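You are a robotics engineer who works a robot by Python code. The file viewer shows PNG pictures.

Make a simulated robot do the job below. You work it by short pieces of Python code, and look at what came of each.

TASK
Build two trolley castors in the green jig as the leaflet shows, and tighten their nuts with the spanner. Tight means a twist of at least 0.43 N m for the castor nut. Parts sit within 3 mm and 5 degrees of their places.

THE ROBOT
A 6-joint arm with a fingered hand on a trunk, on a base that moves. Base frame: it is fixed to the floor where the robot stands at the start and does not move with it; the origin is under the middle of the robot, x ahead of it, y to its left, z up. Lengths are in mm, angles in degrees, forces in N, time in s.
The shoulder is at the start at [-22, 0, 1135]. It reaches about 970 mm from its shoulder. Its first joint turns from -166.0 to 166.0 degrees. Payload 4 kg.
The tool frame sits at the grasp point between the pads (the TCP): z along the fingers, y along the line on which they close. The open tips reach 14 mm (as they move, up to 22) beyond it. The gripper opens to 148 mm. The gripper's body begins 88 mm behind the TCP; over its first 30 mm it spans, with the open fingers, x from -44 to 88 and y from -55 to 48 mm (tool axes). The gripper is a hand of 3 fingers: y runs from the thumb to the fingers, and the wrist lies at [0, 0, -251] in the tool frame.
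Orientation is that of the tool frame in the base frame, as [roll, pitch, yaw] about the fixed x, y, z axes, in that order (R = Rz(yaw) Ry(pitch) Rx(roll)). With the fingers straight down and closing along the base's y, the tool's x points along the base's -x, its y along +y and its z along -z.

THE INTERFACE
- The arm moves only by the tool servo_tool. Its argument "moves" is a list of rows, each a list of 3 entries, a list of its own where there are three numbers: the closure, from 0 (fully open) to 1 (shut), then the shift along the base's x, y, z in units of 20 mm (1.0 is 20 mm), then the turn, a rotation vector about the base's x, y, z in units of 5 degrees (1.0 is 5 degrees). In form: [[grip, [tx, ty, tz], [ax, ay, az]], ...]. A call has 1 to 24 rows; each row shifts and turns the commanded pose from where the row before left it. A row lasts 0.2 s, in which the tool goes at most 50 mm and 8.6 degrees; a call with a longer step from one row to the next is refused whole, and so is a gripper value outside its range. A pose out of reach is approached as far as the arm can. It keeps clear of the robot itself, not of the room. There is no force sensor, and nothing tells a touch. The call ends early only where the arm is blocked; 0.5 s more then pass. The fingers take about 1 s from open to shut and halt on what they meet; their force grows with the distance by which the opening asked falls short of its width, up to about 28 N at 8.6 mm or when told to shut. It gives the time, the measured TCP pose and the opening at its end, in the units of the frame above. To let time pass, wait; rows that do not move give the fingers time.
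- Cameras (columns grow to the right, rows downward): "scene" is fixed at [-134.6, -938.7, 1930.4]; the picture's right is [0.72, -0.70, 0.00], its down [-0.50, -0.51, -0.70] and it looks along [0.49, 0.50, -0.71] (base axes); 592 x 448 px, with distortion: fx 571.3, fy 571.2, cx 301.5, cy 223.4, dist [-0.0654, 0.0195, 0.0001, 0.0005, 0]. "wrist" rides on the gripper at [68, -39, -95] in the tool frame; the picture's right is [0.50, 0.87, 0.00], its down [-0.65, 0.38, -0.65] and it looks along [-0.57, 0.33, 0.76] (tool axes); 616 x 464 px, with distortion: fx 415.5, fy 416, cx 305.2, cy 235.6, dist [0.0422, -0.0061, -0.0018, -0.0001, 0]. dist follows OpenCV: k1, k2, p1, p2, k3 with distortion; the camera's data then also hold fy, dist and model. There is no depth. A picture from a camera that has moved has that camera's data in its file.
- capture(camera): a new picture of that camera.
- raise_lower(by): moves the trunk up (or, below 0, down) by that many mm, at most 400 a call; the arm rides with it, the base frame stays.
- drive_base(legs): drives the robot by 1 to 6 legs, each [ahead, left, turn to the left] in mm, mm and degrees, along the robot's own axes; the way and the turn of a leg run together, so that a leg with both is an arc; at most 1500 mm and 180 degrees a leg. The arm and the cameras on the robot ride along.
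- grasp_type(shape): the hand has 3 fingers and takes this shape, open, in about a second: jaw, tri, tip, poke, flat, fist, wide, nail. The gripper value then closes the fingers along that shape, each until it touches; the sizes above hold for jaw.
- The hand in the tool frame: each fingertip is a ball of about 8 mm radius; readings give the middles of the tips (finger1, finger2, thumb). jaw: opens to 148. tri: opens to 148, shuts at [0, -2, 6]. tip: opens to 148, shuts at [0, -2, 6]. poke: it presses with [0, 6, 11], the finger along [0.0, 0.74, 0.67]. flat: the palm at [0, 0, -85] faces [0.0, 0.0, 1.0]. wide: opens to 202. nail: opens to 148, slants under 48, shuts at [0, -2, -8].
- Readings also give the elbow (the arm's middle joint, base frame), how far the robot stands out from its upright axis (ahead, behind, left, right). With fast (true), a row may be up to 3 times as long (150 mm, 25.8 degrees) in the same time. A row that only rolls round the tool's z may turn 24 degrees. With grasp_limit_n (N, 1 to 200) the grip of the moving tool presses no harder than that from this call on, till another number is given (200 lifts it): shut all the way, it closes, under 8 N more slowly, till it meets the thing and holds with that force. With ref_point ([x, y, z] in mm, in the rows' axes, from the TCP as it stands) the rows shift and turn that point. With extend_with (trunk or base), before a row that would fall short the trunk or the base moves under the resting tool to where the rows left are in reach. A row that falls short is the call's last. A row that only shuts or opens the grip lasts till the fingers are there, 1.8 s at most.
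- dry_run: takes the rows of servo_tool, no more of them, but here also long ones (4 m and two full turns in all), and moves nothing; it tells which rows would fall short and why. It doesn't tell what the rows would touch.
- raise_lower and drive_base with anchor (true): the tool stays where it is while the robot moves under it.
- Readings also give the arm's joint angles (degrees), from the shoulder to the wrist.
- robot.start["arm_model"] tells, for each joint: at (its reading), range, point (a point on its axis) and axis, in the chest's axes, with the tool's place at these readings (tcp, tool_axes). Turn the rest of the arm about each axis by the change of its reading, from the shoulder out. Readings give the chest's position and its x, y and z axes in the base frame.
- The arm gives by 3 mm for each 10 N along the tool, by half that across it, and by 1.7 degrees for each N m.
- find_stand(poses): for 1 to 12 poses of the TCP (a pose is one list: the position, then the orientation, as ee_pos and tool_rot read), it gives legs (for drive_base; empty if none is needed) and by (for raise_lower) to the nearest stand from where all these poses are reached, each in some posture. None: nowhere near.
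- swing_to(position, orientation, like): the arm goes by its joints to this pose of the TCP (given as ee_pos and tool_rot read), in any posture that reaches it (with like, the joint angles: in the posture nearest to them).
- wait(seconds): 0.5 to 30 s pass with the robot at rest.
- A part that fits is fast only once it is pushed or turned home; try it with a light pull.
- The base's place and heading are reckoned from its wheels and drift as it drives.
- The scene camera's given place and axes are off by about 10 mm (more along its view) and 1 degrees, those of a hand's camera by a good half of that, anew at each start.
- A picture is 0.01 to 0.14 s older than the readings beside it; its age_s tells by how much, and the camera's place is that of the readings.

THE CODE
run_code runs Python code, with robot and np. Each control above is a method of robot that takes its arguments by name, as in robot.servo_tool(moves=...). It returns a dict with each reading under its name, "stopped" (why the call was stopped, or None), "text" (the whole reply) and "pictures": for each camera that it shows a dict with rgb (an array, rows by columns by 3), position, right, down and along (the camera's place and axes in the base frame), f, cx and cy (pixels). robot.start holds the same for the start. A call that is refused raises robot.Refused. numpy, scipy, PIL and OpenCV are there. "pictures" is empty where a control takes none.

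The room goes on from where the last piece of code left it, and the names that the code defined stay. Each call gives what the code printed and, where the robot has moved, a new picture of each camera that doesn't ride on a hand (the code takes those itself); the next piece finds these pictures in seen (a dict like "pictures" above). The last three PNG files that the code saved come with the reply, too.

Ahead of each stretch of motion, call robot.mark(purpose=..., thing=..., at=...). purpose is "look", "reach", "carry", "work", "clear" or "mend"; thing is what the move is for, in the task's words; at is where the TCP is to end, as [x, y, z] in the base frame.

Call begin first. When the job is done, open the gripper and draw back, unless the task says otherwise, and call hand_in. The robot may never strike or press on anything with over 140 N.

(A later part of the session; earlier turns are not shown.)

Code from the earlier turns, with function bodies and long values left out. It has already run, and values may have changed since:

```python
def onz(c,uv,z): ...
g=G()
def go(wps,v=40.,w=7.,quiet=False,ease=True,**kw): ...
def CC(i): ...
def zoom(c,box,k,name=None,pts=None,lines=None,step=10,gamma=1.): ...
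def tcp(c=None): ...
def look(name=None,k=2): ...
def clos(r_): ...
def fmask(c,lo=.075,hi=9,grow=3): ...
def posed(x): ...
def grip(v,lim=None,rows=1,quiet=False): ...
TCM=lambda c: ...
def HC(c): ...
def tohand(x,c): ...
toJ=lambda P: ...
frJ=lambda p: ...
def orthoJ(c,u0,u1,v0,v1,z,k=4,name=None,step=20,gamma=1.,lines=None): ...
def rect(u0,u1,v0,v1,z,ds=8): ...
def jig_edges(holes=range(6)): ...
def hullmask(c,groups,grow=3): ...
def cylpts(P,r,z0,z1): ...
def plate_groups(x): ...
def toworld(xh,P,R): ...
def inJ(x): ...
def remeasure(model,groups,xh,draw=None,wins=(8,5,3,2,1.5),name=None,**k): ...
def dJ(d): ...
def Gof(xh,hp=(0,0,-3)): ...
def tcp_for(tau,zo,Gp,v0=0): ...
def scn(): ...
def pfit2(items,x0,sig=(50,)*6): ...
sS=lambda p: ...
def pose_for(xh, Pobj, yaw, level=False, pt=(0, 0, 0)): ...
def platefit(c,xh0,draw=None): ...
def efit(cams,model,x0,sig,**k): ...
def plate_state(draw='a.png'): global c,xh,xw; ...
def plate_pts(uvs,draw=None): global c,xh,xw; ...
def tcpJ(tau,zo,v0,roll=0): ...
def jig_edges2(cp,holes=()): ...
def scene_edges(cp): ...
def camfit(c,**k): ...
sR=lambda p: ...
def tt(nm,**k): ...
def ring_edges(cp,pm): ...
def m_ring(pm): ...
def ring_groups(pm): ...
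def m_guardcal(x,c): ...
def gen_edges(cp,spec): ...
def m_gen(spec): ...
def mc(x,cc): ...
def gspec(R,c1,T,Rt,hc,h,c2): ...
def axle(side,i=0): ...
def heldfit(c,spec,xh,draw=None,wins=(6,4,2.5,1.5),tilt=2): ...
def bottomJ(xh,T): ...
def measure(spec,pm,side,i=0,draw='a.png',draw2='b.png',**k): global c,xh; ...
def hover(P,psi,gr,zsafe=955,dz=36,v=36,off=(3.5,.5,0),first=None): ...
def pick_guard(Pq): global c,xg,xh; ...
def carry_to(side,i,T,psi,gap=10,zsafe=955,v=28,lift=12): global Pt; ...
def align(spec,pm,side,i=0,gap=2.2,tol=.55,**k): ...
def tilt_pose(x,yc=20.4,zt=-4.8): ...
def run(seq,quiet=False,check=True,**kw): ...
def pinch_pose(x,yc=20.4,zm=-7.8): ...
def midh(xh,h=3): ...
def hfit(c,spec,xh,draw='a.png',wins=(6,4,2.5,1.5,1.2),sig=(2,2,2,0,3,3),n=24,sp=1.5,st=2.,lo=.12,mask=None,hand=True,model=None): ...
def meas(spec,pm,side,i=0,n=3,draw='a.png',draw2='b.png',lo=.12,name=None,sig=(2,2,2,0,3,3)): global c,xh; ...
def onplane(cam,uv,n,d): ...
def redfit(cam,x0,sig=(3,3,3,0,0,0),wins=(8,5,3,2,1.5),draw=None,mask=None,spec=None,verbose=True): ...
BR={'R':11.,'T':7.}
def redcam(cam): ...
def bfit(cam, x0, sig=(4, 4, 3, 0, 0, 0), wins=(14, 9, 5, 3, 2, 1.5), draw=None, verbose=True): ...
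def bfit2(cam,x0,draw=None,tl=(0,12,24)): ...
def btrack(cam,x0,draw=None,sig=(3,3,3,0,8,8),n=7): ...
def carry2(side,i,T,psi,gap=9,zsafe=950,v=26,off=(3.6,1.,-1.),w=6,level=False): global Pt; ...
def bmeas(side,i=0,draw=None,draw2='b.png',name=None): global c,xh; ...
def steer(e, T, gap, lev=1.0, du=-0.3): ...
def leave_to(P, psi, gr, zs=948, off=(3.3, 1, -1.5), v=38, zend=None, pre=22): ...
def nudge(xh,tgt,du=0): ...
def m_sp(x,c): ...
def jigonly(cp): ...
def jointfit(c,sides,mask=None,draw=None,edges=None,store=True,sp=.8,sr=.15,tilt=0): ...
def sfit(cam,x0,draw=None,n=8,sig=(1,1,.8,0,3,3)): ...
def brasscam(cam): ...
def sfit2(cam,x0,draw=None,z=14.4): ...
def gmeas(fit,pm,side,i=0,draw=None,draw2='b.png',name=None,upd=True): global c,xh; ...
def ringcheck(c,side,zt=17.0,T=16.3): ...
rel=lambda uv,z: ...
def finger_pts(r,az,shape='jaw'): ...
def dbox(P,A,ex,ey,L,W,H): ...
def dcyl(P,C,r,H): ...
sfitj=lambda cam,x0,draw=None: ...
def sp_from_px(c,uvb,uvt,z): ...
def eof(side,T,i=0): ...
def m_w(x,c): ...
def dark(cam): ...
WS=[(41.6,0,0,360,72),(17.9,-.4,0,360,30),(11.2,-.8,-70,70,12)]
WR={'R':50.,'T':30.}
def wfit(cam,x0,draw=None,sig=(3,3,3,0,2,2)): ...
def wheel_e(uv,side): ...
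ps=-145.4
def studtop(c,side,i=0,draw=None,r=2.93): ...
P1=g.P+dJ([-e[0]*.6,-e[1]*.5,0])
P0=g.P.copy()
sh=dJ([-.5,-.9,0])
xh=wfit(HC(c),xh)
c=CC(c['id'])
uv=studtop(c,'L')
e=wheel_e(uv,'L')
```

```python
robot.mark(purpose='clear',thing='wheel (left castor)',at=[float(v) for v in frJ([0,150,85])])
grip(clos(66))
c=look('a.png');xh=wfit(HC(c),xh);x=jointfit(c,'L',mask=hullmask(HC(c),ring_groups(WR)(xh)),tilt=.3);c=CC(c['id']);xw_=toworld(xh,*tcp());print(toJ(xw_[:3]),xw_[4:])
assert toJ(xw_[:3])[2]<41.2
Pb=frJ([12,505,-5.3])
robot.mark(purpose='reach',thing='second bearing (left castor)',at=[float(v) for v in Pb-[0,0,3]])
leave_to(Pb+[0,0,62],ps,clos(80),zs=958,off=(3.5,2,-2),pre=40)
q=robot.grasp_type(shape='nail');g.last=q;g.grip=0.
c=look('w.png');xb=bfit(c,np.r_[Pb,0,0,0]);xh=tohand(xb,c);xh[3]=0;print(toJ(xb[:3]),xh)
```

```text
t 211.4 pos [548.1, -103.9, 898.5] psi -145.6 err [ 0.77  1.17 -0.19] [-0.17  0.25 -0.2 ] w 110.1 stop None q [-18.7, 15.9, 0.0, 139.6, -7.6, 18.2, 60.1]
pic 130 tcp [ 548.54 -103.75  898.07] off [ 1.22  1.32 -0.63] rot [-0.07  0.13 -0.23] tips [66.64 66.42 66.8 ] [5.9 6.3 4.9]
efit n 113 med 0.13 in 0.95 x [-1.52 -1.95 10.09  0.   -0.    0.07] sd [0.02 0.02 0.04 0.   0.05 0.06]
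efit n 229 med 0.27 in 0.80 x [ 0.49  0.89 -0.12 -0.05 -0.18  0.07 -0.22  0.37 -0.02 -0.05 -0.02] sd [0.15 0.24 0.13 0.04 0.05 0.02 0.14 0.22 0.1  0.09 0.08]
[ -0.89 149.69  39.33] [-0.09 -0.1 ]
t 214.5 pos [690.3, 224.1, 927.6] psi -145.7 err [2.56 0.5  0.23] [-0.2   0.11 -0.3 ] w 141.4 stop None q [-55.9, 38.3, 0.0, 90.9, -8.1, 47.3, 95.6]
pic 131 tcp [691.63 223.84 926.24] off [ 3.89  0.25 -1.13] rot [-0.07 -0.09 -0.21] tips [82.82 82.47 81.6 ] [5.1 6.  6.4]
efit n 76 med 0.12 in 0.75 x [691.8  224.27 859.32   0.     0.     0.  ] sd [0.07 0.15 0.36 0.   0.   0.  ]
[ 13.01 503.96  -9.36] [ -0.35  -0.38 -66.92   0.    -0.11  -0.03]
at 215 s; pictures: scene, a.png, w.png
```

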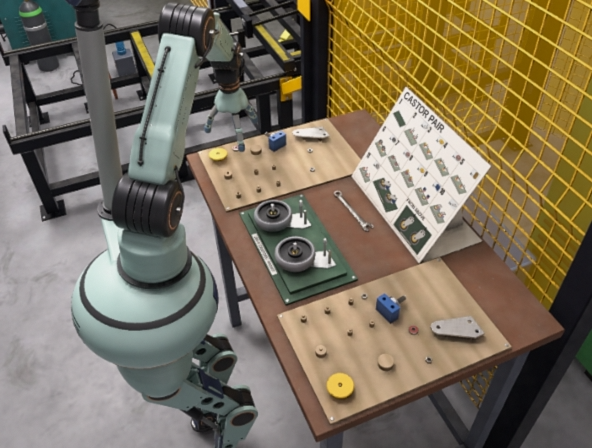

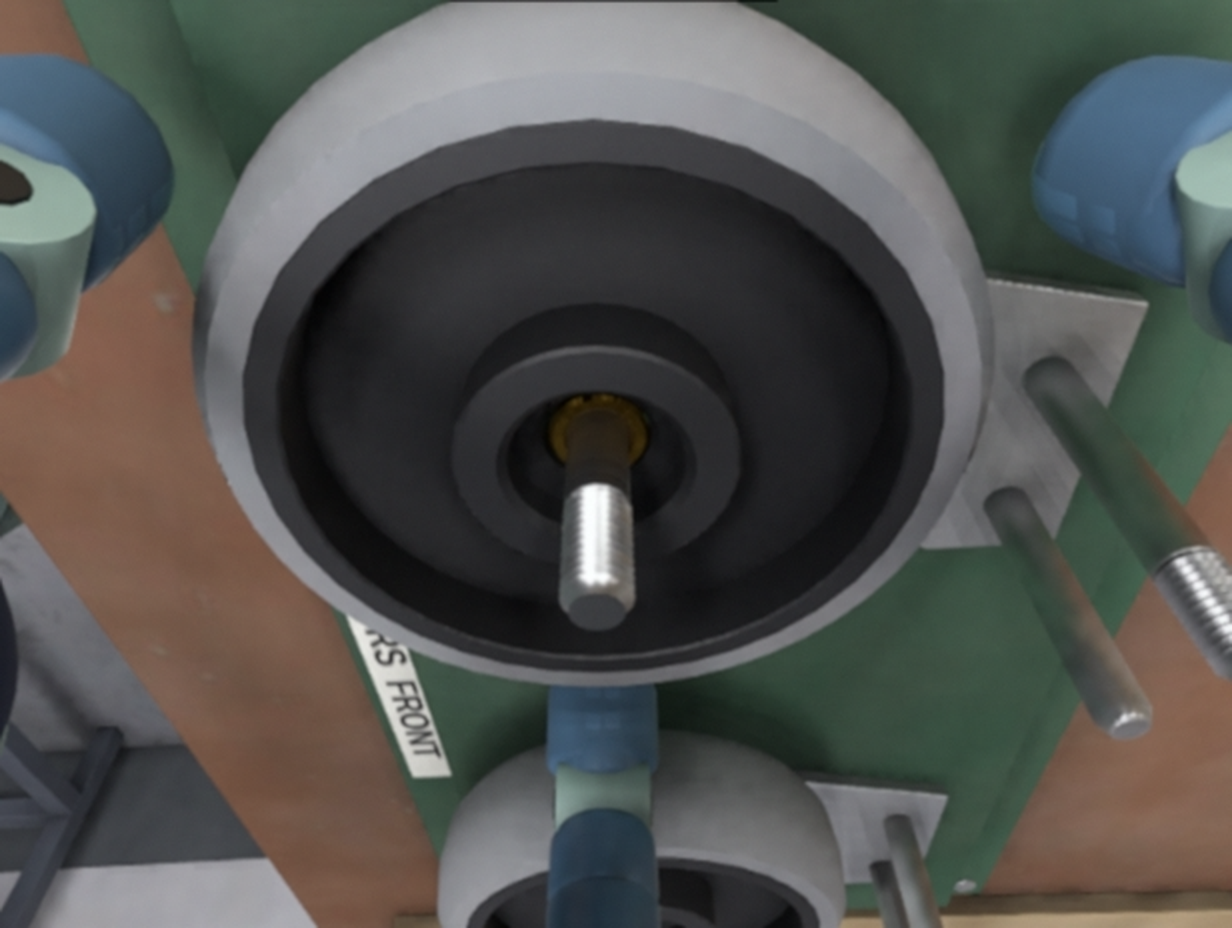

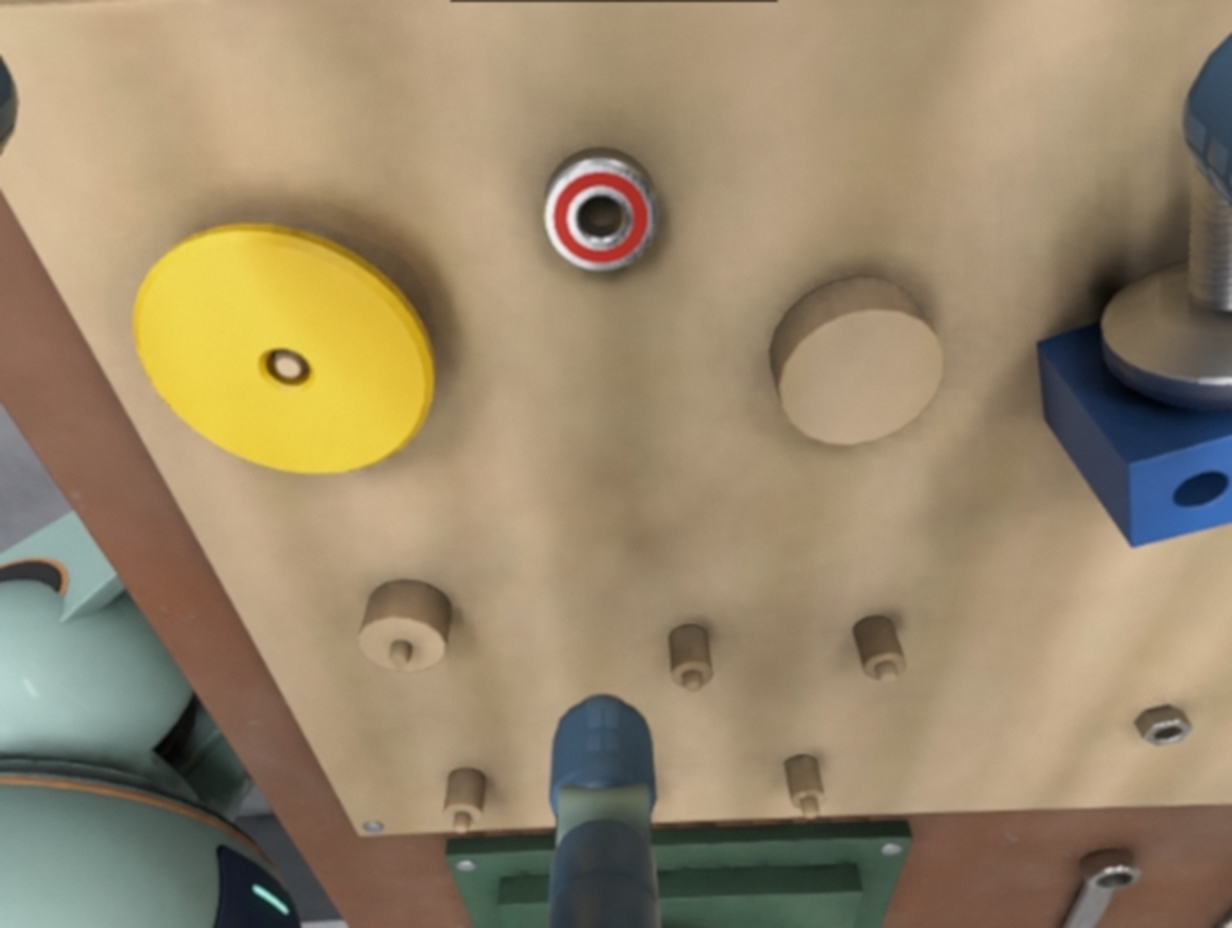

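```python
def m_b(x,c):
    xx=np.array(x,float);b=xx[3];xx[3]=0;return m_gen([(9.03-b,0,0,360,48),(6.15+b,0,0,360,32)])(xx,c)
def bfit3(cam,x0,draw=None,sig=(3,3,3,.3,0,0),blob=True):
    x=bfit(cam,np.r_[x0[:3],0,x0[4:6]],sig=(sig[0],sig[1],.3,0,0,0),verbose=False) if blob else np.r_[x0[:3],0,x0[4:6]]
    x=efit([redcam(cam)],m_b,x,sig,wins=(4,3,2,1.5),masks=[fmask(cam,lo=.14,grow=2)],draw=draw,thr=4);x[3]=0;return x
xb=bfit3(c,np.r_[Pb,0,0,0]);xh=tohand(xb,c);xh[3]=0;print(toJ(xb[:3]),xh)
Pn=nudge(xh,[0,0,-18],-1.)
run([(g.P+(Pn-g.P)*f,g.R,.79) for f in (.04,.1,.2,.35,.55,.75,.92,1.,1.)])
c=look();xh=bfit3(HC(c),[0,0,-18,0,0,0],draw='a.png');print(g.last['width'])
```

```text
efit n 80 med 0.13 in 1.00 x [692.54 226.03 863.58   0.27   0.     0.  ] sd [0.08 0.16 0.41 0.02 0.   0.  ]
[ 13.05 505.88  -5.09] [ -1.96  -1.41 -62.66   0.    -0.11  -0.03]
t 217.6 pos [689.0, 225.2, 881.4] psi -145.6 err [ 1.38 -1.03 -1.32] [-0.14  0.03 -0.2 ] w 31.6 stop None q [-55.7, 42.7, 0.0, 91.4, -8.8, 42.4, 96.4]
pic 132 tcp [689.53 225.11 880.65] off [ 1.91 -1.12 -2.07] rot [-0.02 -0.13 -0.35] tips [24.22 24.04 24.9 ] [-8.6 -7.3 -8.4]
efit n 80 med 0.08 in 1.00 x [ -1.53   1.27 -18.09   0.1    0.     0.  ] sd [0.11 0.07 0.2  0.01 0.   0.  ]
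31.6
at 218 s; pictures: scene, a.png
```

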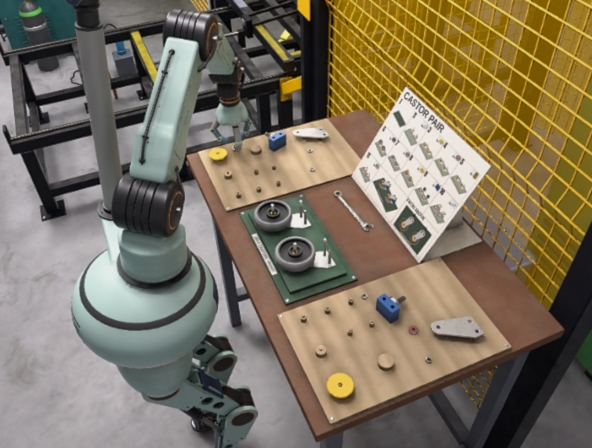

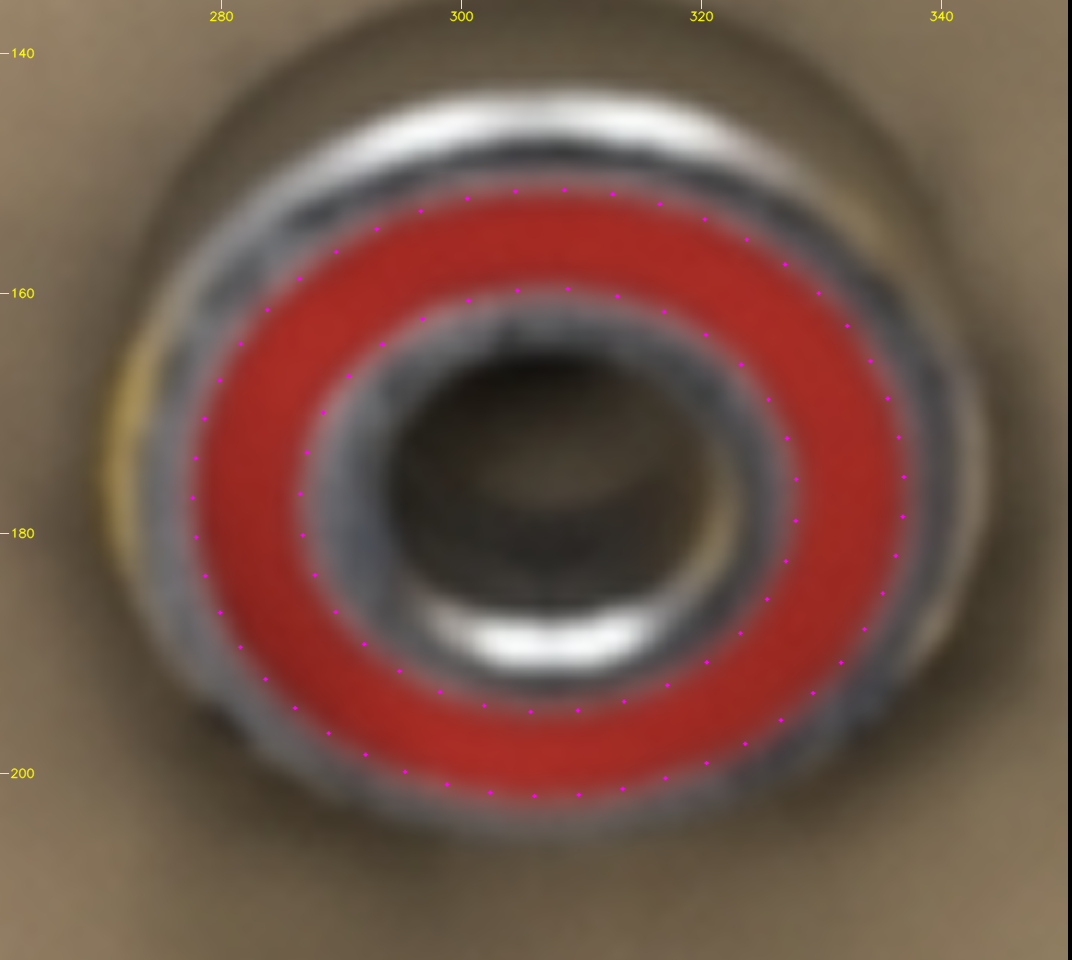

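```python
def pick_bearing(side):
    global c,xh
    Pn=nudge(xh*[.55,.55,1,0,0,0],[0,0,3.1],-.3)
    go([(np.r_[Pn[:2],Pn[2]+10],g.R,g.grip),(Pn,g.R,g.grip)],v=8)
    c=look();xh=bfit3(HC(c),[0,0,3,0,0,0])
    if np.hypot(*xh[:2])>1.6 or not 2.6<xh[2]<4.2:
        go([(nudge(xh*[.7,.7,1,0,0,0],[0,0,3.3]),g.R,g.grip)],v=4,ease=False);c=look();xh=bfit3(HC(c),[0,0,3,0,0,0])
    assert np.hypot(*xh[:2])<2.2 and 2.4<xh[2]<4.6
    grip(1.,2)
    c=look();xh=btrack(HC(c),[0,0,xh[2],0,0,0],n=4);print(xh)
    assert 15<g.last['width']<21
    robot.mark(purpose='carry',thing='second bearing (%s castor)'%dict(L='left',R='right')[side],at=[float(v) for v in frJ(axle(side)+[0,0,11])])
    go([(g.P+[0,0,24],g.R,g.grip)],v=8)
    c=look('w.png');xh=btrack(HC(c),xh,n=4,draw='b.png');print(xh,g.last['width'])
pick_bearing('L')
```

```text
t 218.7 pos [691.2, 227.4, 861.8] psi -145.6 err [2.77 1.16 0.28] [-0.2   0.11 -0.2 ] w 31.4 stop None q [-55.5, 45.1, 0.0, 90.7, -9.0, 40.7, 96.6]
pic 133 tcp [693.59 226.47 860.73] off [ 5.16  0.23 -0.79] rot [-0.04 -0.03 -0.17] tips [22.64 23.36 23.61] [-7.7 -7.9 -8. ]
efit n 80 med 0.05 in 1.00 x [0.94 1.29 1.64 0.02 0.   0.  ] sd [0.1  0.06 0.15 0.01 0.   0.  ]
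t 219.2 pos [689.5, 226.1, 860.7] psi -145.6 err [1.1  0.98 0.83] [-0.2   0.11 -0.2 ] w 31.4 stop None q [-55.5, 45.2, 0.0, 90.9, -9.1, 40.3, 96.6]
pic 134 tcp [691.48 226.35 859.68] off [ 3.09  1.23 -0.18] rot [-0.09 -0.05 -0.28] tips [22.64 23.36 23.61] [-7.7 -7.9 -8. ]
efit n 80 med 0.05 in 1.00 x [-0.33  1.31  3.92  0.01  0.    0.  ] sd [0.1  0.06 0.14 0.01 0.   0.  ]
t 220.3 pos [689.6, 226.5, 861.0] psi -145.6 err [1.2  1.38 1.13] [-0.14  0.03 -0.2 ] w 17.4 stop None q [-55.5, 45.1, 0.0, 90.9, -9.1, 40.4, 96.6]
pic 135 tcp [691.94 226.5  861.05] off [3.54 1.38 1.18] rot [-0.   -0.09 -0.28] tips [15.41 15.69 18.31] [-7.7 -8.  -7.5]
efit n 68 med 0.09 in 0.99 x [ 0.63 -1.    3.37  0.    0.14 -0.03] sd [0.23 0.13 0.32 0.   0.38 0.41]
[ 0.63 -1.    3.37  0.    0.14 -0.03]
t 221.5 pos [689.6, 226.3, 884.4] psi -145.6 err [1.2  1.18 0.53] [-0.14  0.03 -0.2 ] w 16.6 stop None q [-55.6, 42.5, 0.0, 91.2, -8.7, 42.6, 96.2]
pic 136 tcp [691.93 225.93 884.28] off [3.53 0.8  0.41] rot [-0.04 -0.13 -0.28] tips [15.41 15.12 18.31] [-7.7 -7.6 -7.5]
efit n 63 med 0.20 in 0.97 x [ 0.68 -1.77  2.29  0.    0.82 -0.48] sd [0.32 0.19 0.47 0.   0.49 0.55]
[ 0.68 -1.77  2.29  0.    0.82 -0.48] 16.6
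at 222 s; pictures: scene, w.png, b.png
```

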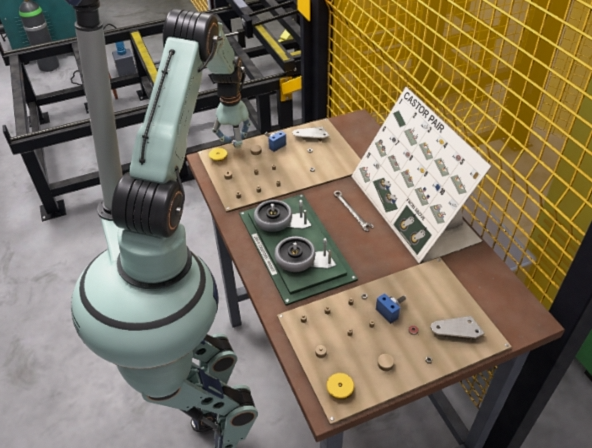

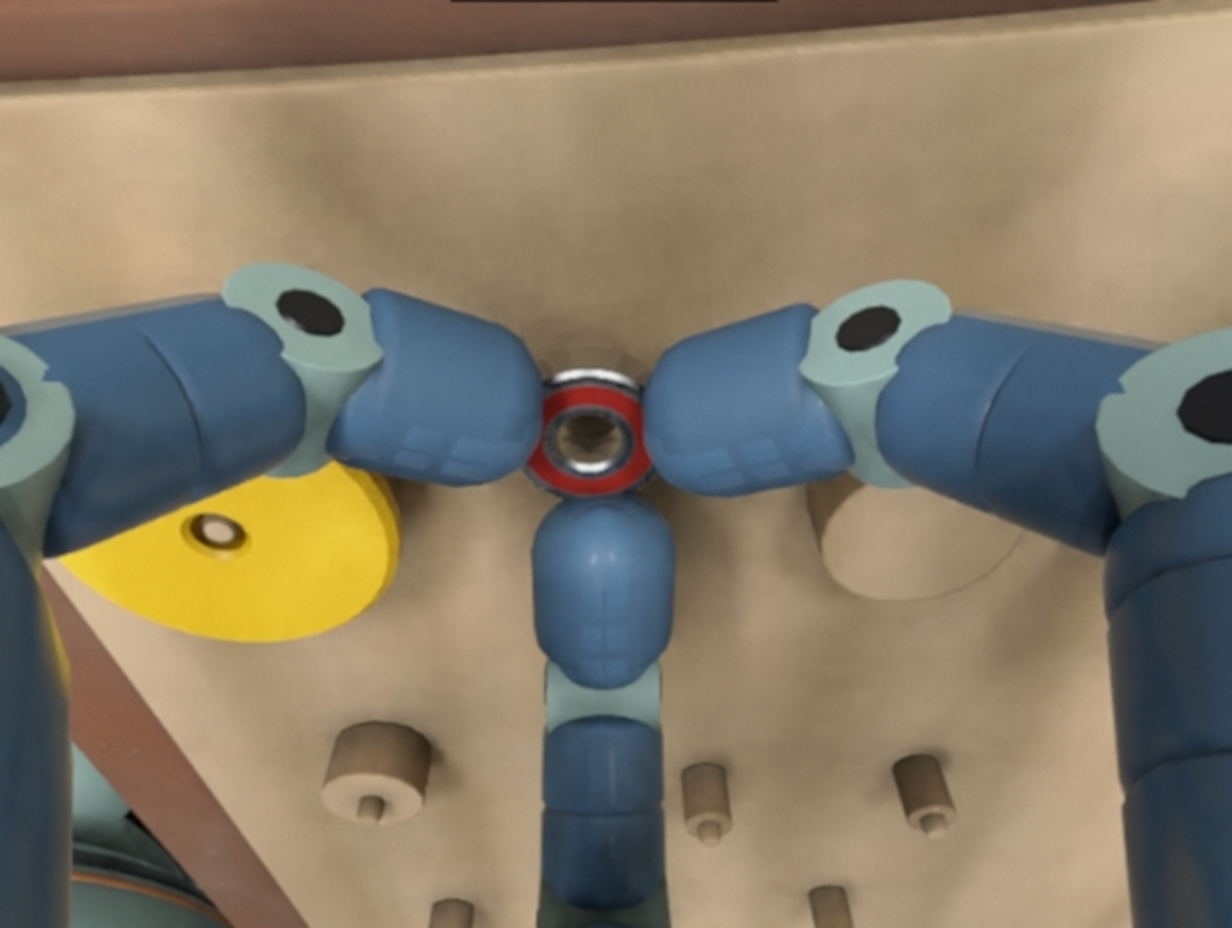

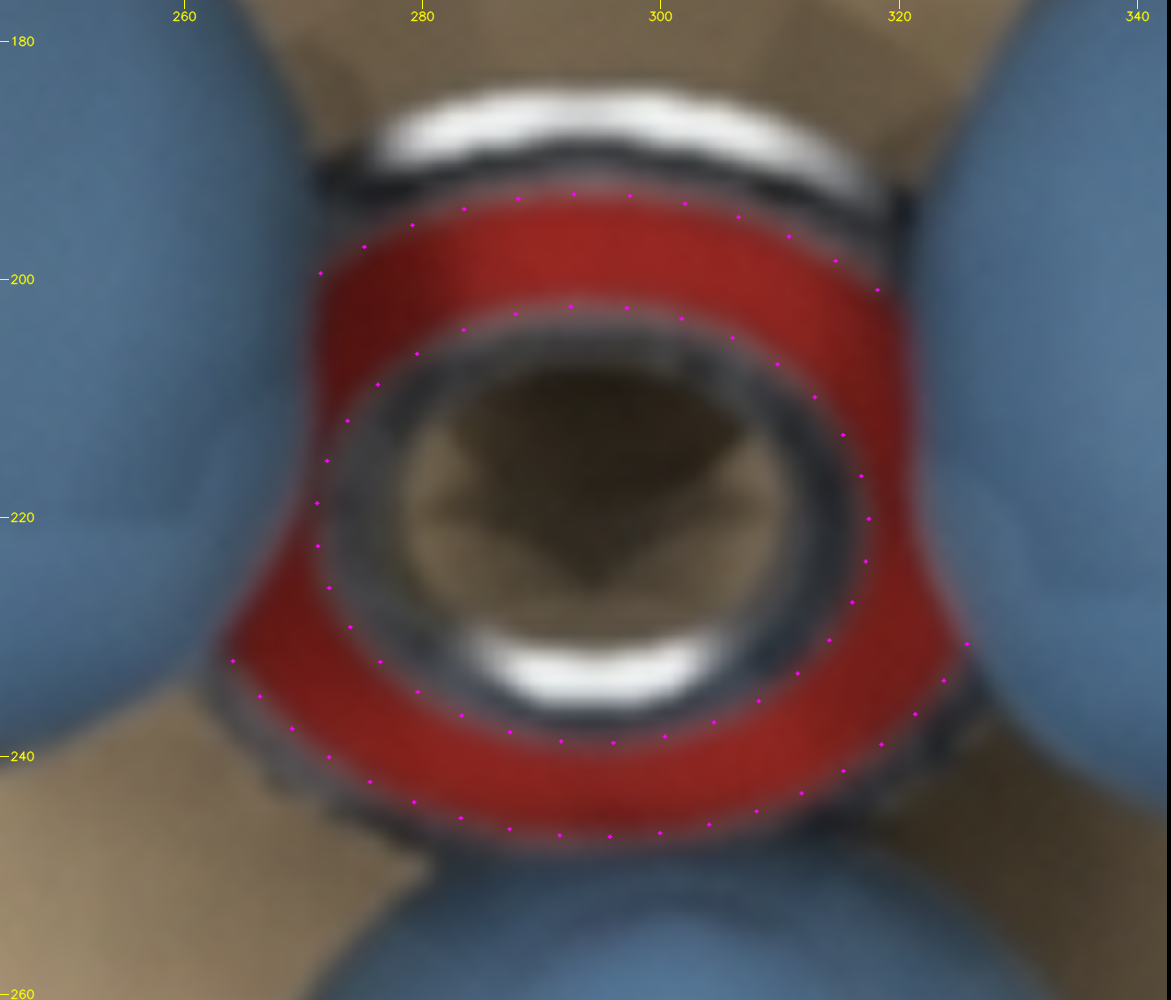

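```python
def wmeas(fit,pm,side,draw='a.png',draw2=None,name=None):
    global c,xh
    c=look(name);xh=fit(HC(c),xh,draw2);mk=hullmask(HC(c),ring_groups(pm)(xh))|fmask(c,lo=.14)
    xw_=efit([dark(c)],m_gen(WS),np.r_[frJ([*axle(side)[:2],39.7]),0,0,0],(3,3,2,0,.5,.5),wins=(10,6,4,2.5,1.5),draw=draw,masks=[mk])
    xw=toworld(xh,*tcp());P_,R_=posed(xw);e=toJ(P_-pm['T']*R_[:,2])-toJ(xw_[:3])-[0,0,22.1];print('wheel',toJ(xw_[:3]),'bottom - stud top',e,'tilt',xw[4:],'xh',xh);return e
bt=lambda cam,x0,draw=None:btrack(cam,x0,draw,n=3)
carry2('L',0,7,ps,gap=8,off=(3.3,1.5,-.5),v=28)
e=wmeas(bt,BR,'L')
assert np.hypot(*e[:2])<6 and .5<xh[2]<4
go([(g.P+dJ([-e[0]*.7-.3,-e[1]*.7,3.-e[2]]),g.R,g.grip)],v=3.5,ease=False)
e=wmeas(bt,BR,'L',draw2='b.png')
```

```text
t 225.2 pos [548.4, -103.6, 942.7] psi -145.6 err [ 0.24 -0.53 -0.92] [-0.06  0.08 -0.2 ] w 16.6 stop None q [-18.9, 8.3, 0.0, 138.7, -5.1, 26.4, 57.7]
pic 137 tcp [ 550.87 -105.34  942.5 ] off [ 2.71 -2.27 -1.12] rot [ 0.05 -0.07 -0.23] tips [15.41 15.12 18.31] [-7.7 -7.6 -7.5]
efit n 63 med 0.12 in 0.97 x [ 0.83 -1.68  1.97  0.    1.54 -1.  ] sd [0.3  0.18 0.44 0.   0.45 0.53]
efit n 62 med 0.13 in 0.95 x [ 549.92 -103.87  907.78    0.     -0.34    0.23] sd [0.03 0.03 0.12 0.   0.3  0.23]
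wheel [  0.71 146.68  39.1 ] bottom - stud top [-0.34 -0.96  7.59] tilt [-1.78 -0.11] xh [ 0.83 -1.68  1.97  0.    1.54 -1.  ]
t 226.1 pos [549.3, -102.1, 937.2] psi -145.6 err [ 0.95  0.32 -1.83] [-0.14  0.03 -0.2 ] w 16.0 stop None q [-19.3, 9.4, 0.0, 138.8, -5.7, 25.3, 58.7]
pic 138 tcp [ 549.9  -102.24  935.96] off [ 1.56  0.18 -3.07] rot [-0.01 -0.1  -0.25] tips [14.37 15.12 18.31] [-8.  -7.6 -7.5]
efit n 60 med 0.12 in 0.95 x [ 0.84 -1.5   2.07  0.   -0.22  1.36] sd [0.32 0.19 0.47 0.   0.43 0.51]
efit n 64 med 0.11 in 0.95 x [ 549.06 -101.76  907.31    0.     -0.03   -0.01] sd [0.02 0.03 0.09 0.   0.15 0.16]
wheel [ -0.87 148.33  38.64] bottom - stud top [-0.67  0.16  1.62] tilt [ 0.93 -1.1 ] xh [ 0.84 -1.5   2.07  0.   -0.22  1.36]
at 226 s; pictures: scene, b.png, a.png
```

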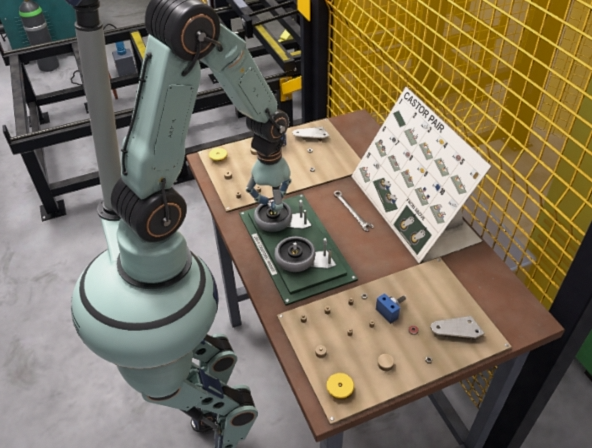

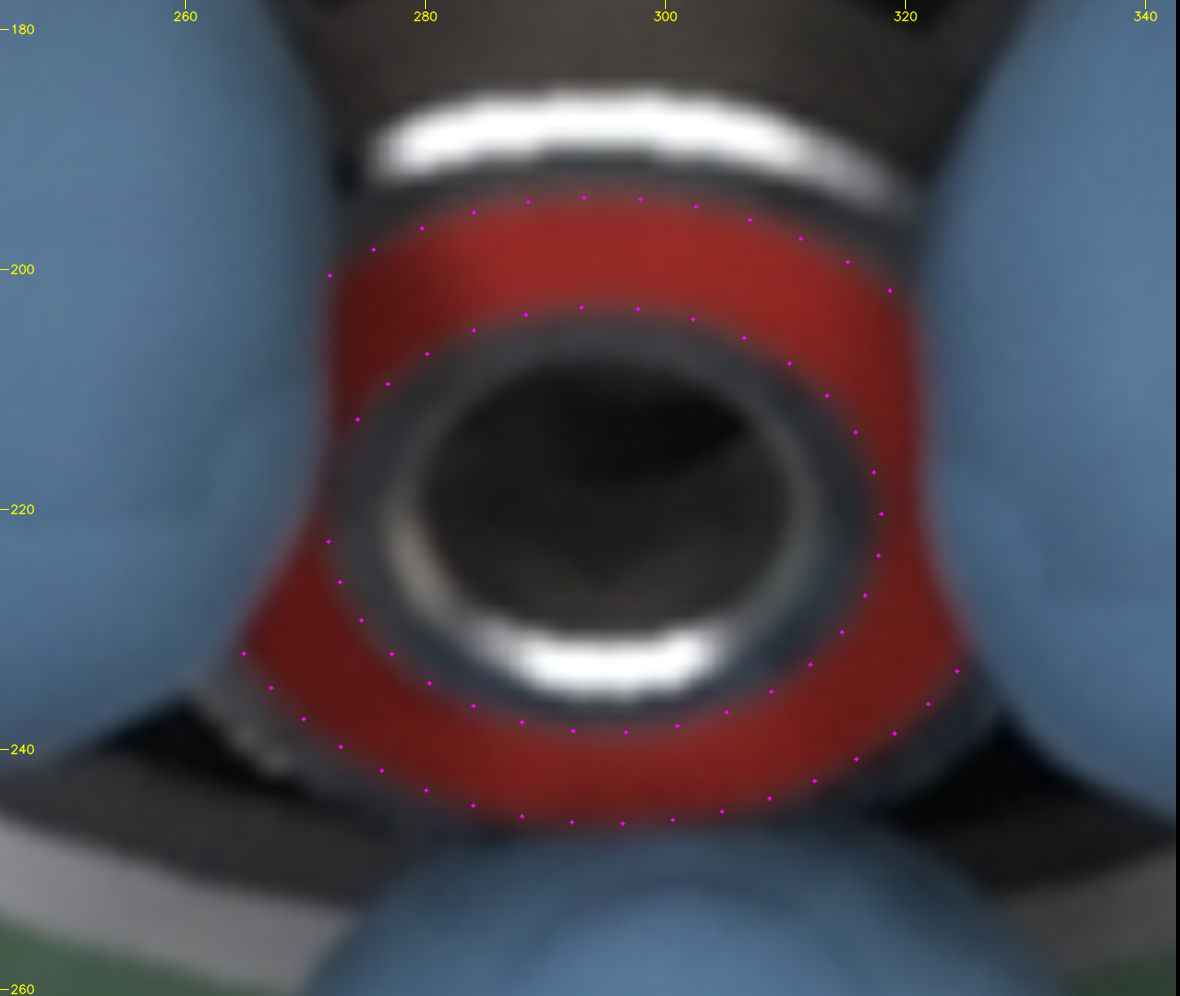

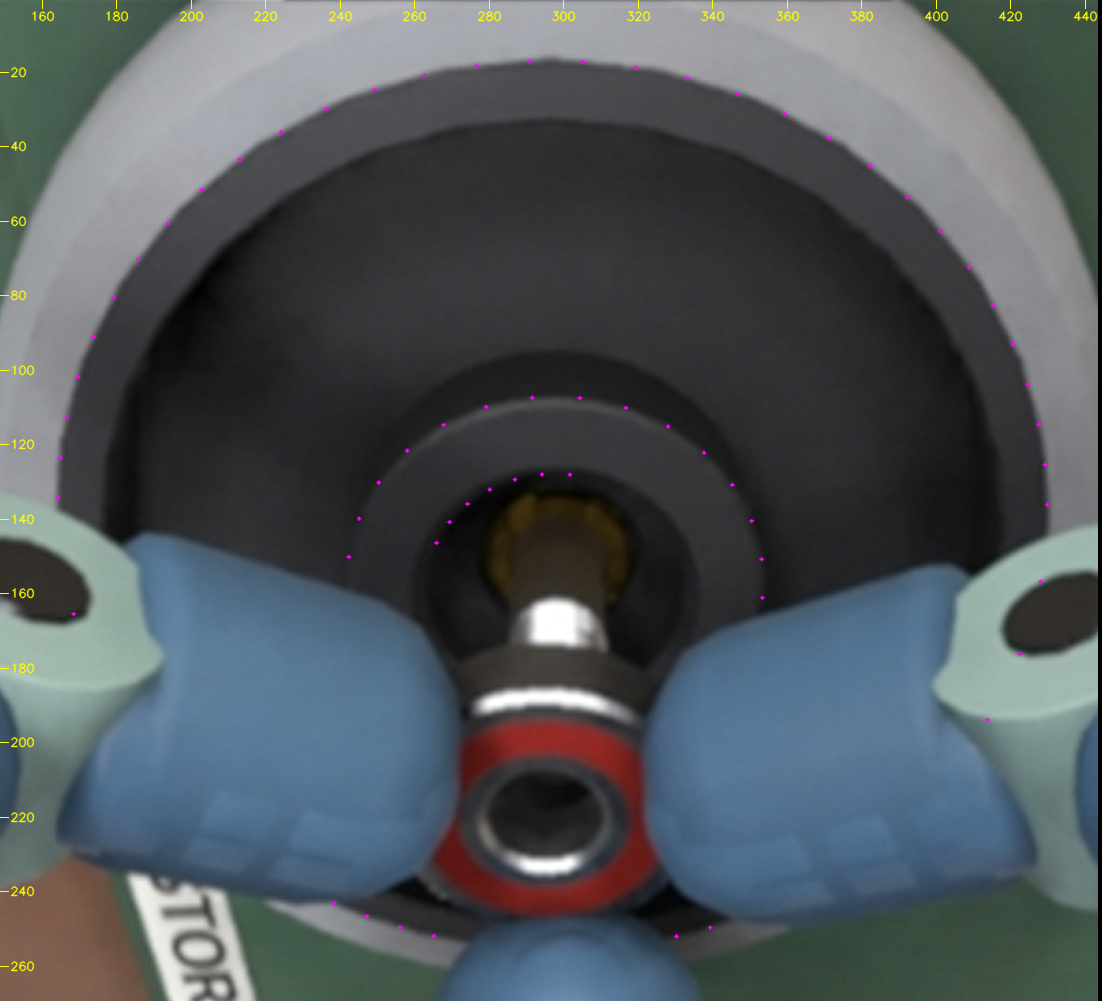

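```python
robot.mark(purpose='carry',thing='second bearing (left castor)',at=[float(v) for v in frJ([0,150,42])])
def slide_bearing(side,e):
    P1=g.P+dJ([-e[0]*.6,-e[1]*.6,0])
    run([(P1+[0,0,-.5],g.R,1.)]+[(P1+[0,0,-z],g.R,1.) for z in (2.5,5,8,e[2]+9.5)])
    e=wmeas(bt,BR,side,draw=None)
    assert np.hypot(*e[:2])<1.5 and e[2]<-7 and xh[2]<4.5
    go([(g.P+dJ([-e[0]*.5-.2,-e[1]*.5,-24.8-e[2]]),g.R,g.grip)],v=4,ease=False)
    return wmeas(bt,BR,side,draw=None,name='w.png')
e=slide_bearing('L',e)
```

```text
t 227.7 pos [550.7, -102.8, 927.2] psi -145.6 err [ 2.01 -0.14 -0.71] [-0.14  0.03 -0.2 ] w 15.8 stop None q [-19.1, 11.0, 0.0, 138.8, -5.9, 23.6, 58.7]
pic 139 tcp [ 551.91 -103.02  927.16] off [ 3.22 -0.36 -0.75] rot [-0.08 -0.07 -0.13] tips [14.37 15.12 18.31] [-8.  -7.6 -7.5]
efit n 60 med 0.10 in 0.98 x [ 0.78 -1.67  1.84  0.   -0.26  0.58] sd [0.32 0.19 0.47 0.   0.43 0.51]
efit n 67 med 0.20 in 0.88 x [ 550.01 -101.72  907.77    0.     -0.08   -0.01] sd [0.03 0.04 0.1  0.   0.13 0.13]
wheel [  0.01 148.72  39.09] bottom - stud top [ 0.44 -0.15 -7.87] tilt [ 0.46 -0.41] xh [ 0.78 -1.67  1.84  0.   -0.26  0.58]
t 228.9 pos [548.8, -103.0, 910.2] psi -145.6 err [ 0.48 -0.57 -0.78] [-0.14  0.03 -0.2 ] w 15.4 stop None q [-19.0, 13.8, 0.0, 139.4, -6.9, 20.3, 59.7]
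pic 140 tcp [ 550.93 -101.8   910.85] off [ 2.61  0.64 -0.13] rot [ 0.01 -0.07 -0.26] tips [14.85 15.12 18.31] [-7.1 -7.6 -7.5]
efit n 47 med 0.12 in 0.89 x [ 0.66 -1.13  1.07  0.   -2.27 -0.01] sd [0.36 0.21 0.51 0.   0.49 0.67]
efit n 58 med 0.11 in 0.93 x [ 549.98 -100.63  908.39    0.     -0.05    0.05] sd [0.03 0.04 0.08 0.   0.1  0.08]
wheel [ -0.42 149.72  39.72] bottom - stud top [ -0.22  -0.49 -25.57] tilt [1.88 1.23] xh [ 0.66 -1.13  1.07  0.   -2.27 -0.01]
at 229 s; pictures: scene, w.png
```

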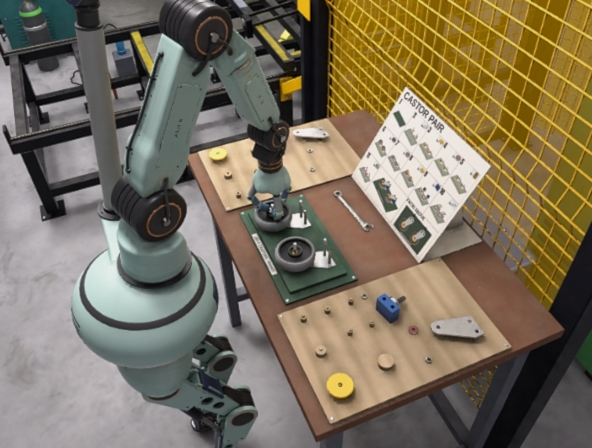

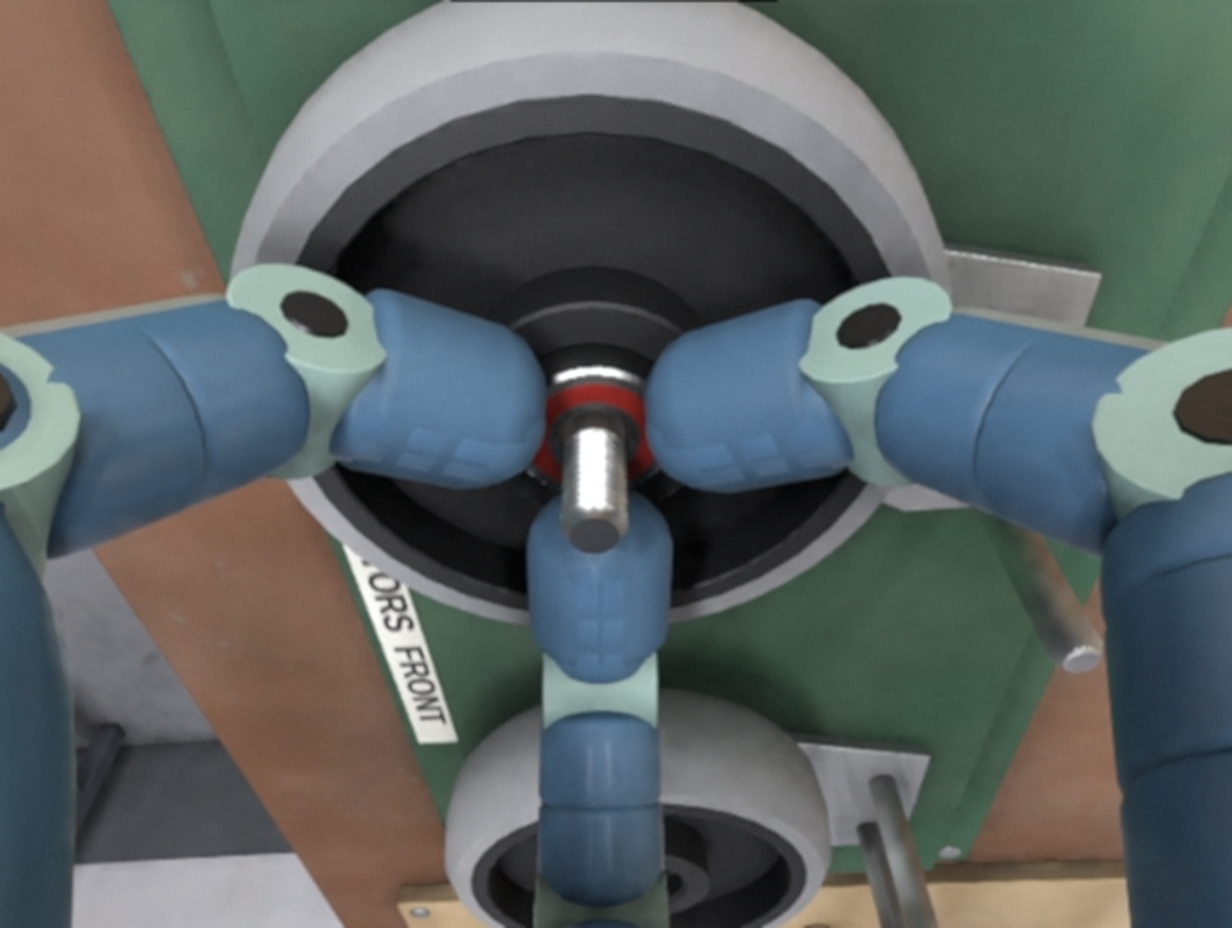

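```python
robot.mark(purpose='clear',thing='second bearing (left castor)',at=[float(v) for v in frJ([0,150,80])])
grip(.79,8)
def flush(side):
    global c
    c=look('w.png');xw_=efit([dark(c)],m_gen(WS[:2]),np.r_[frJ([*axle(side)[:2],39.7]),0,0,0],(3,3,2,0,.5,.5),wins=(10,6,4,2.5,1.5),masks=[fmask(c,lo=.14)])
    xb=btrack(c,np.r_[xw_[:3],0,0,0],draw='b.png',n=4,sig=(.5,.5,3,0,3,3));print('bearing top - wheel top',xb[:3]-xw_[:3],xb[4:])
flush('L')
```

```text
t 230.1 pos [548.5, -102.9, 910.4] psi -145.6 err [ 0.18 -0.47 -0.58] [-0.14  0.03 -0.2 ] w 30.4 stop None q [-19.0, 13.8, 0.0, 139.4, -6.9, 20.3, 59.7]
pic 141 tcp [ 550.67 -101.69  911.04] off [2.35 0.74 0.05] rot [ 0.01 -0.09 -0.27] tips [22.76 23.6  23.4 ] [-8.5 -6.4 -8.1]
efit n 71 med 0.12 in 0.90 x [ 550.04 -100.42  908.89    0.      0.06   -0.01] sd [0.03 0.03 0.07 0.   0.1  0.08]
efit n 64 med 0.09 in 1.00 x [ 549.76 -101.38  910.71    0.      3.35   -1.63] sd [0.08 0.18 0.25 0.   0.42 0.34]
bearing top - wheel top [-0.28 -0.96  1.82] [ 3.35 -1.63]
at 230 s; pictures: scene, w.png, b.png
```

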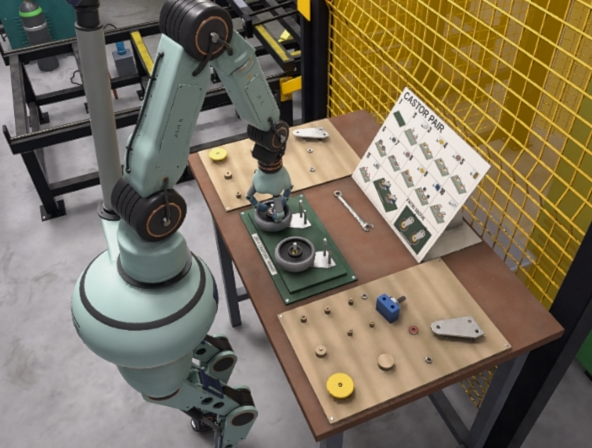

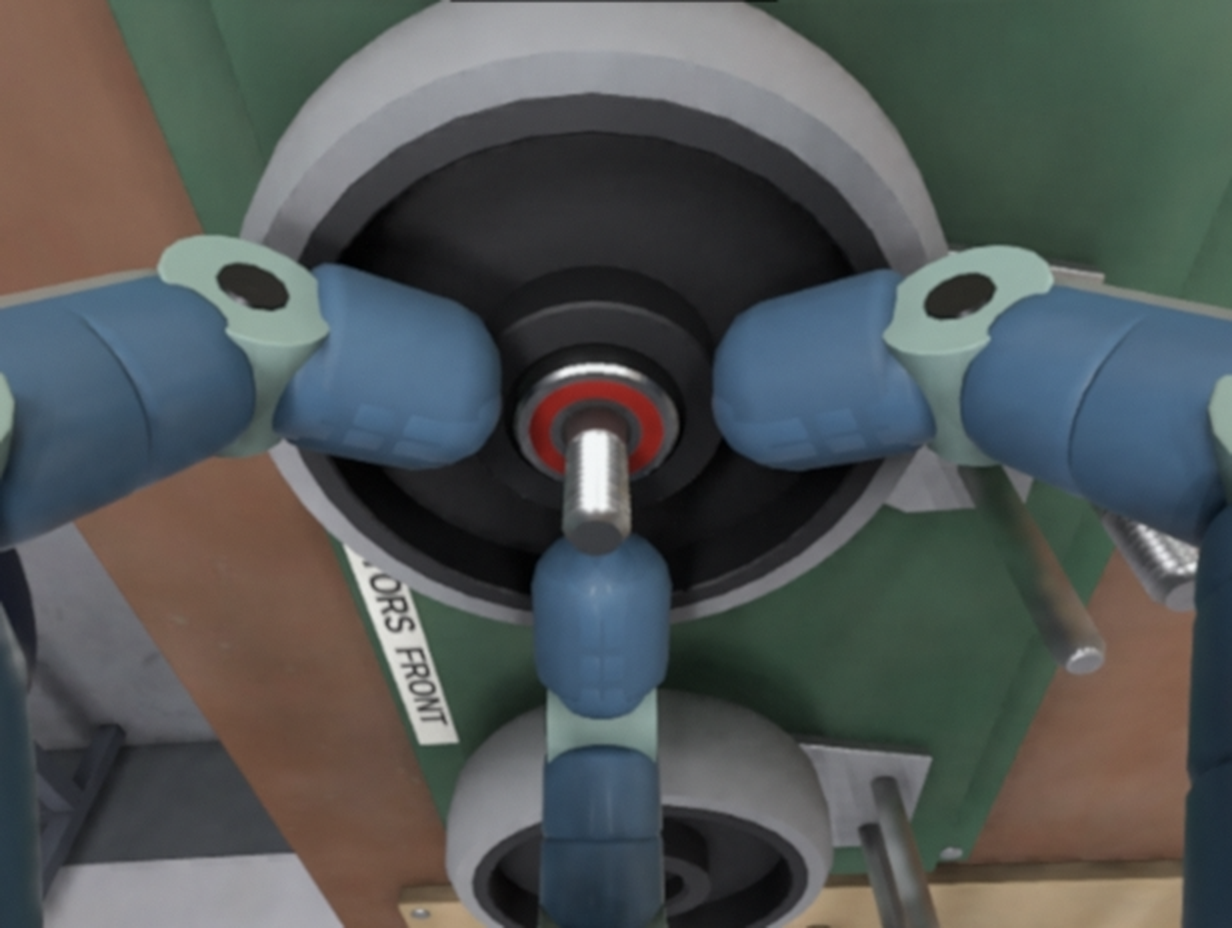

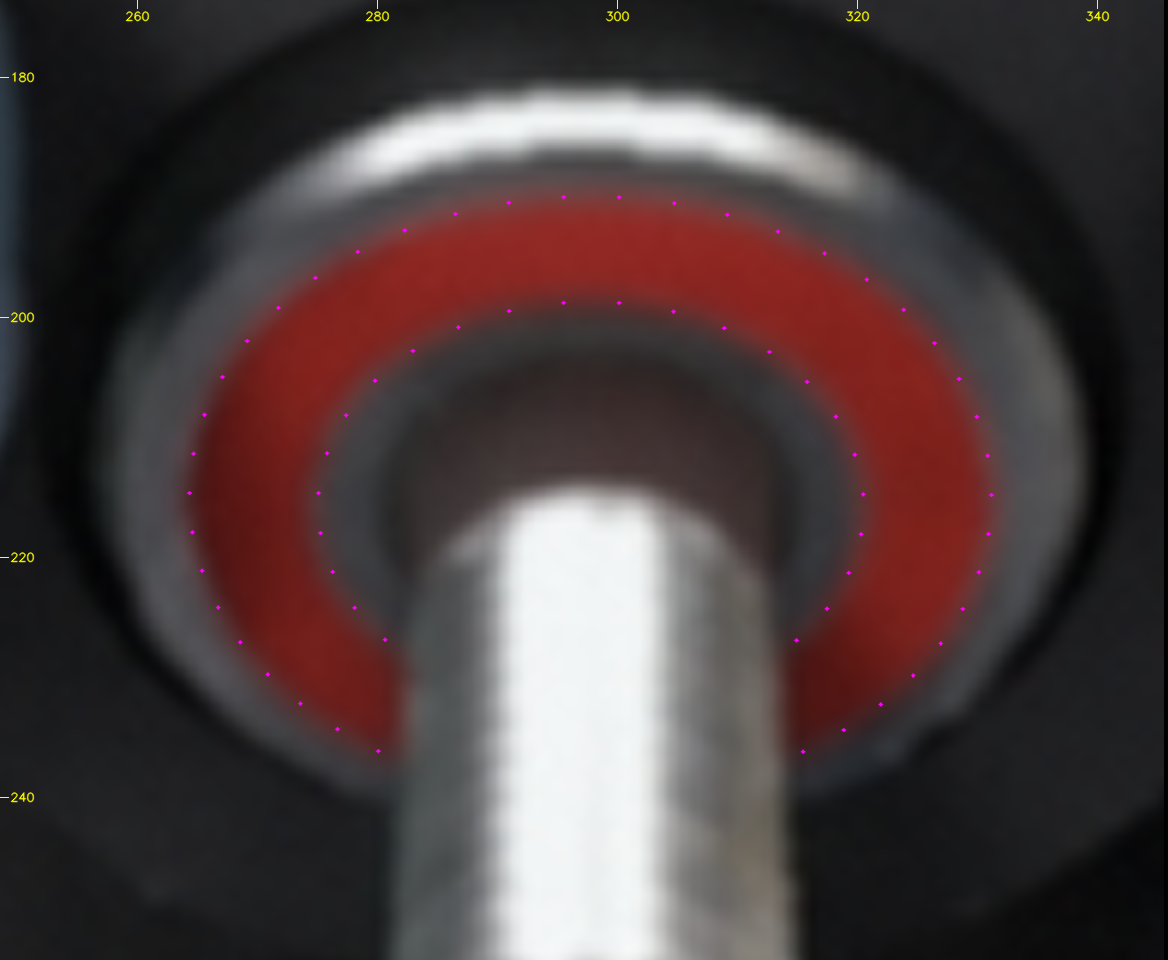

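```python
robot.mark(purpose='work',thing='second bearing (left castor)',at=[float(v) for v in frJ([0,150,41])])
P0=g.P.copy()
run([(P0+[0,0,4],g.R,.79),(P0+[0,0,4],g.R,.93),(P0+[0,0,4],g.R,.93),(P0+[0,0,4],g.R,.93)],grasp_limit_n=8)
c=look()
run([(P0+[0,0,z],g.R,.93) for z in (2,0,-1.7,-3,-3)])
c=look('a.png')
xw_=efit([dark(c)],m_gen(WS[:2]),np.r_[frJ([*axle('L')[:2],39.7]),0,0,0],(3,3,2,0,.5,.5),wins=(10,6,4,2.5,1.5),masks=[fmask(c,lo=.14)]);print('tcp over wheel',tcp()[0]-xw_[:3])
```

```text
t 231.8 pos [548.7, -102.1, 913.6] psi -145.6 err [ 0.38  0.33 -1.38] [-0.14  0.03 -0.2 ] w 10.0 stop None q [-19.2, 13.2, 0.0, 139.2, -6.7, 21.0, 59.6]
pic 142 tcp [ 551.91 -101.61  913.31] off [ 3.59  0.82 -1.67] rot [-0.07 -0.13 -0.28] tips [ 9.36  9.75 12.83] [-10.3 -10.3  -9. ]
t 233.0 pos [550.0, -101.1, 907.7] psi -145.6 err [ 1.68  1.33 -0.28] [-0.14  0.03 -0.2 ] w 9.5 stop None q [-19.2, 14.2, 0.0, 139.3, -6.9, 20.0, 59.9]
pic 143 tcp [ 551.42 -100.8   906.99] off [ 3.1   1.64 -1.  ] rot [ 0.01 -0.17 -0.25] tips [10.26 12.15 12.4 ] [-9.2 -8.  -8.7]
efit n 57 med 0.08 in 0.93 x [ 550.25 -100.41  907.05    0.     -0.03   -0.09] sd [0.03 0.04 0.08 0.   0.1  0.08]
tcp over wheel [ 1.17 -0.39 -0.06]
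at 233 s; pictures: scene, a.png
```

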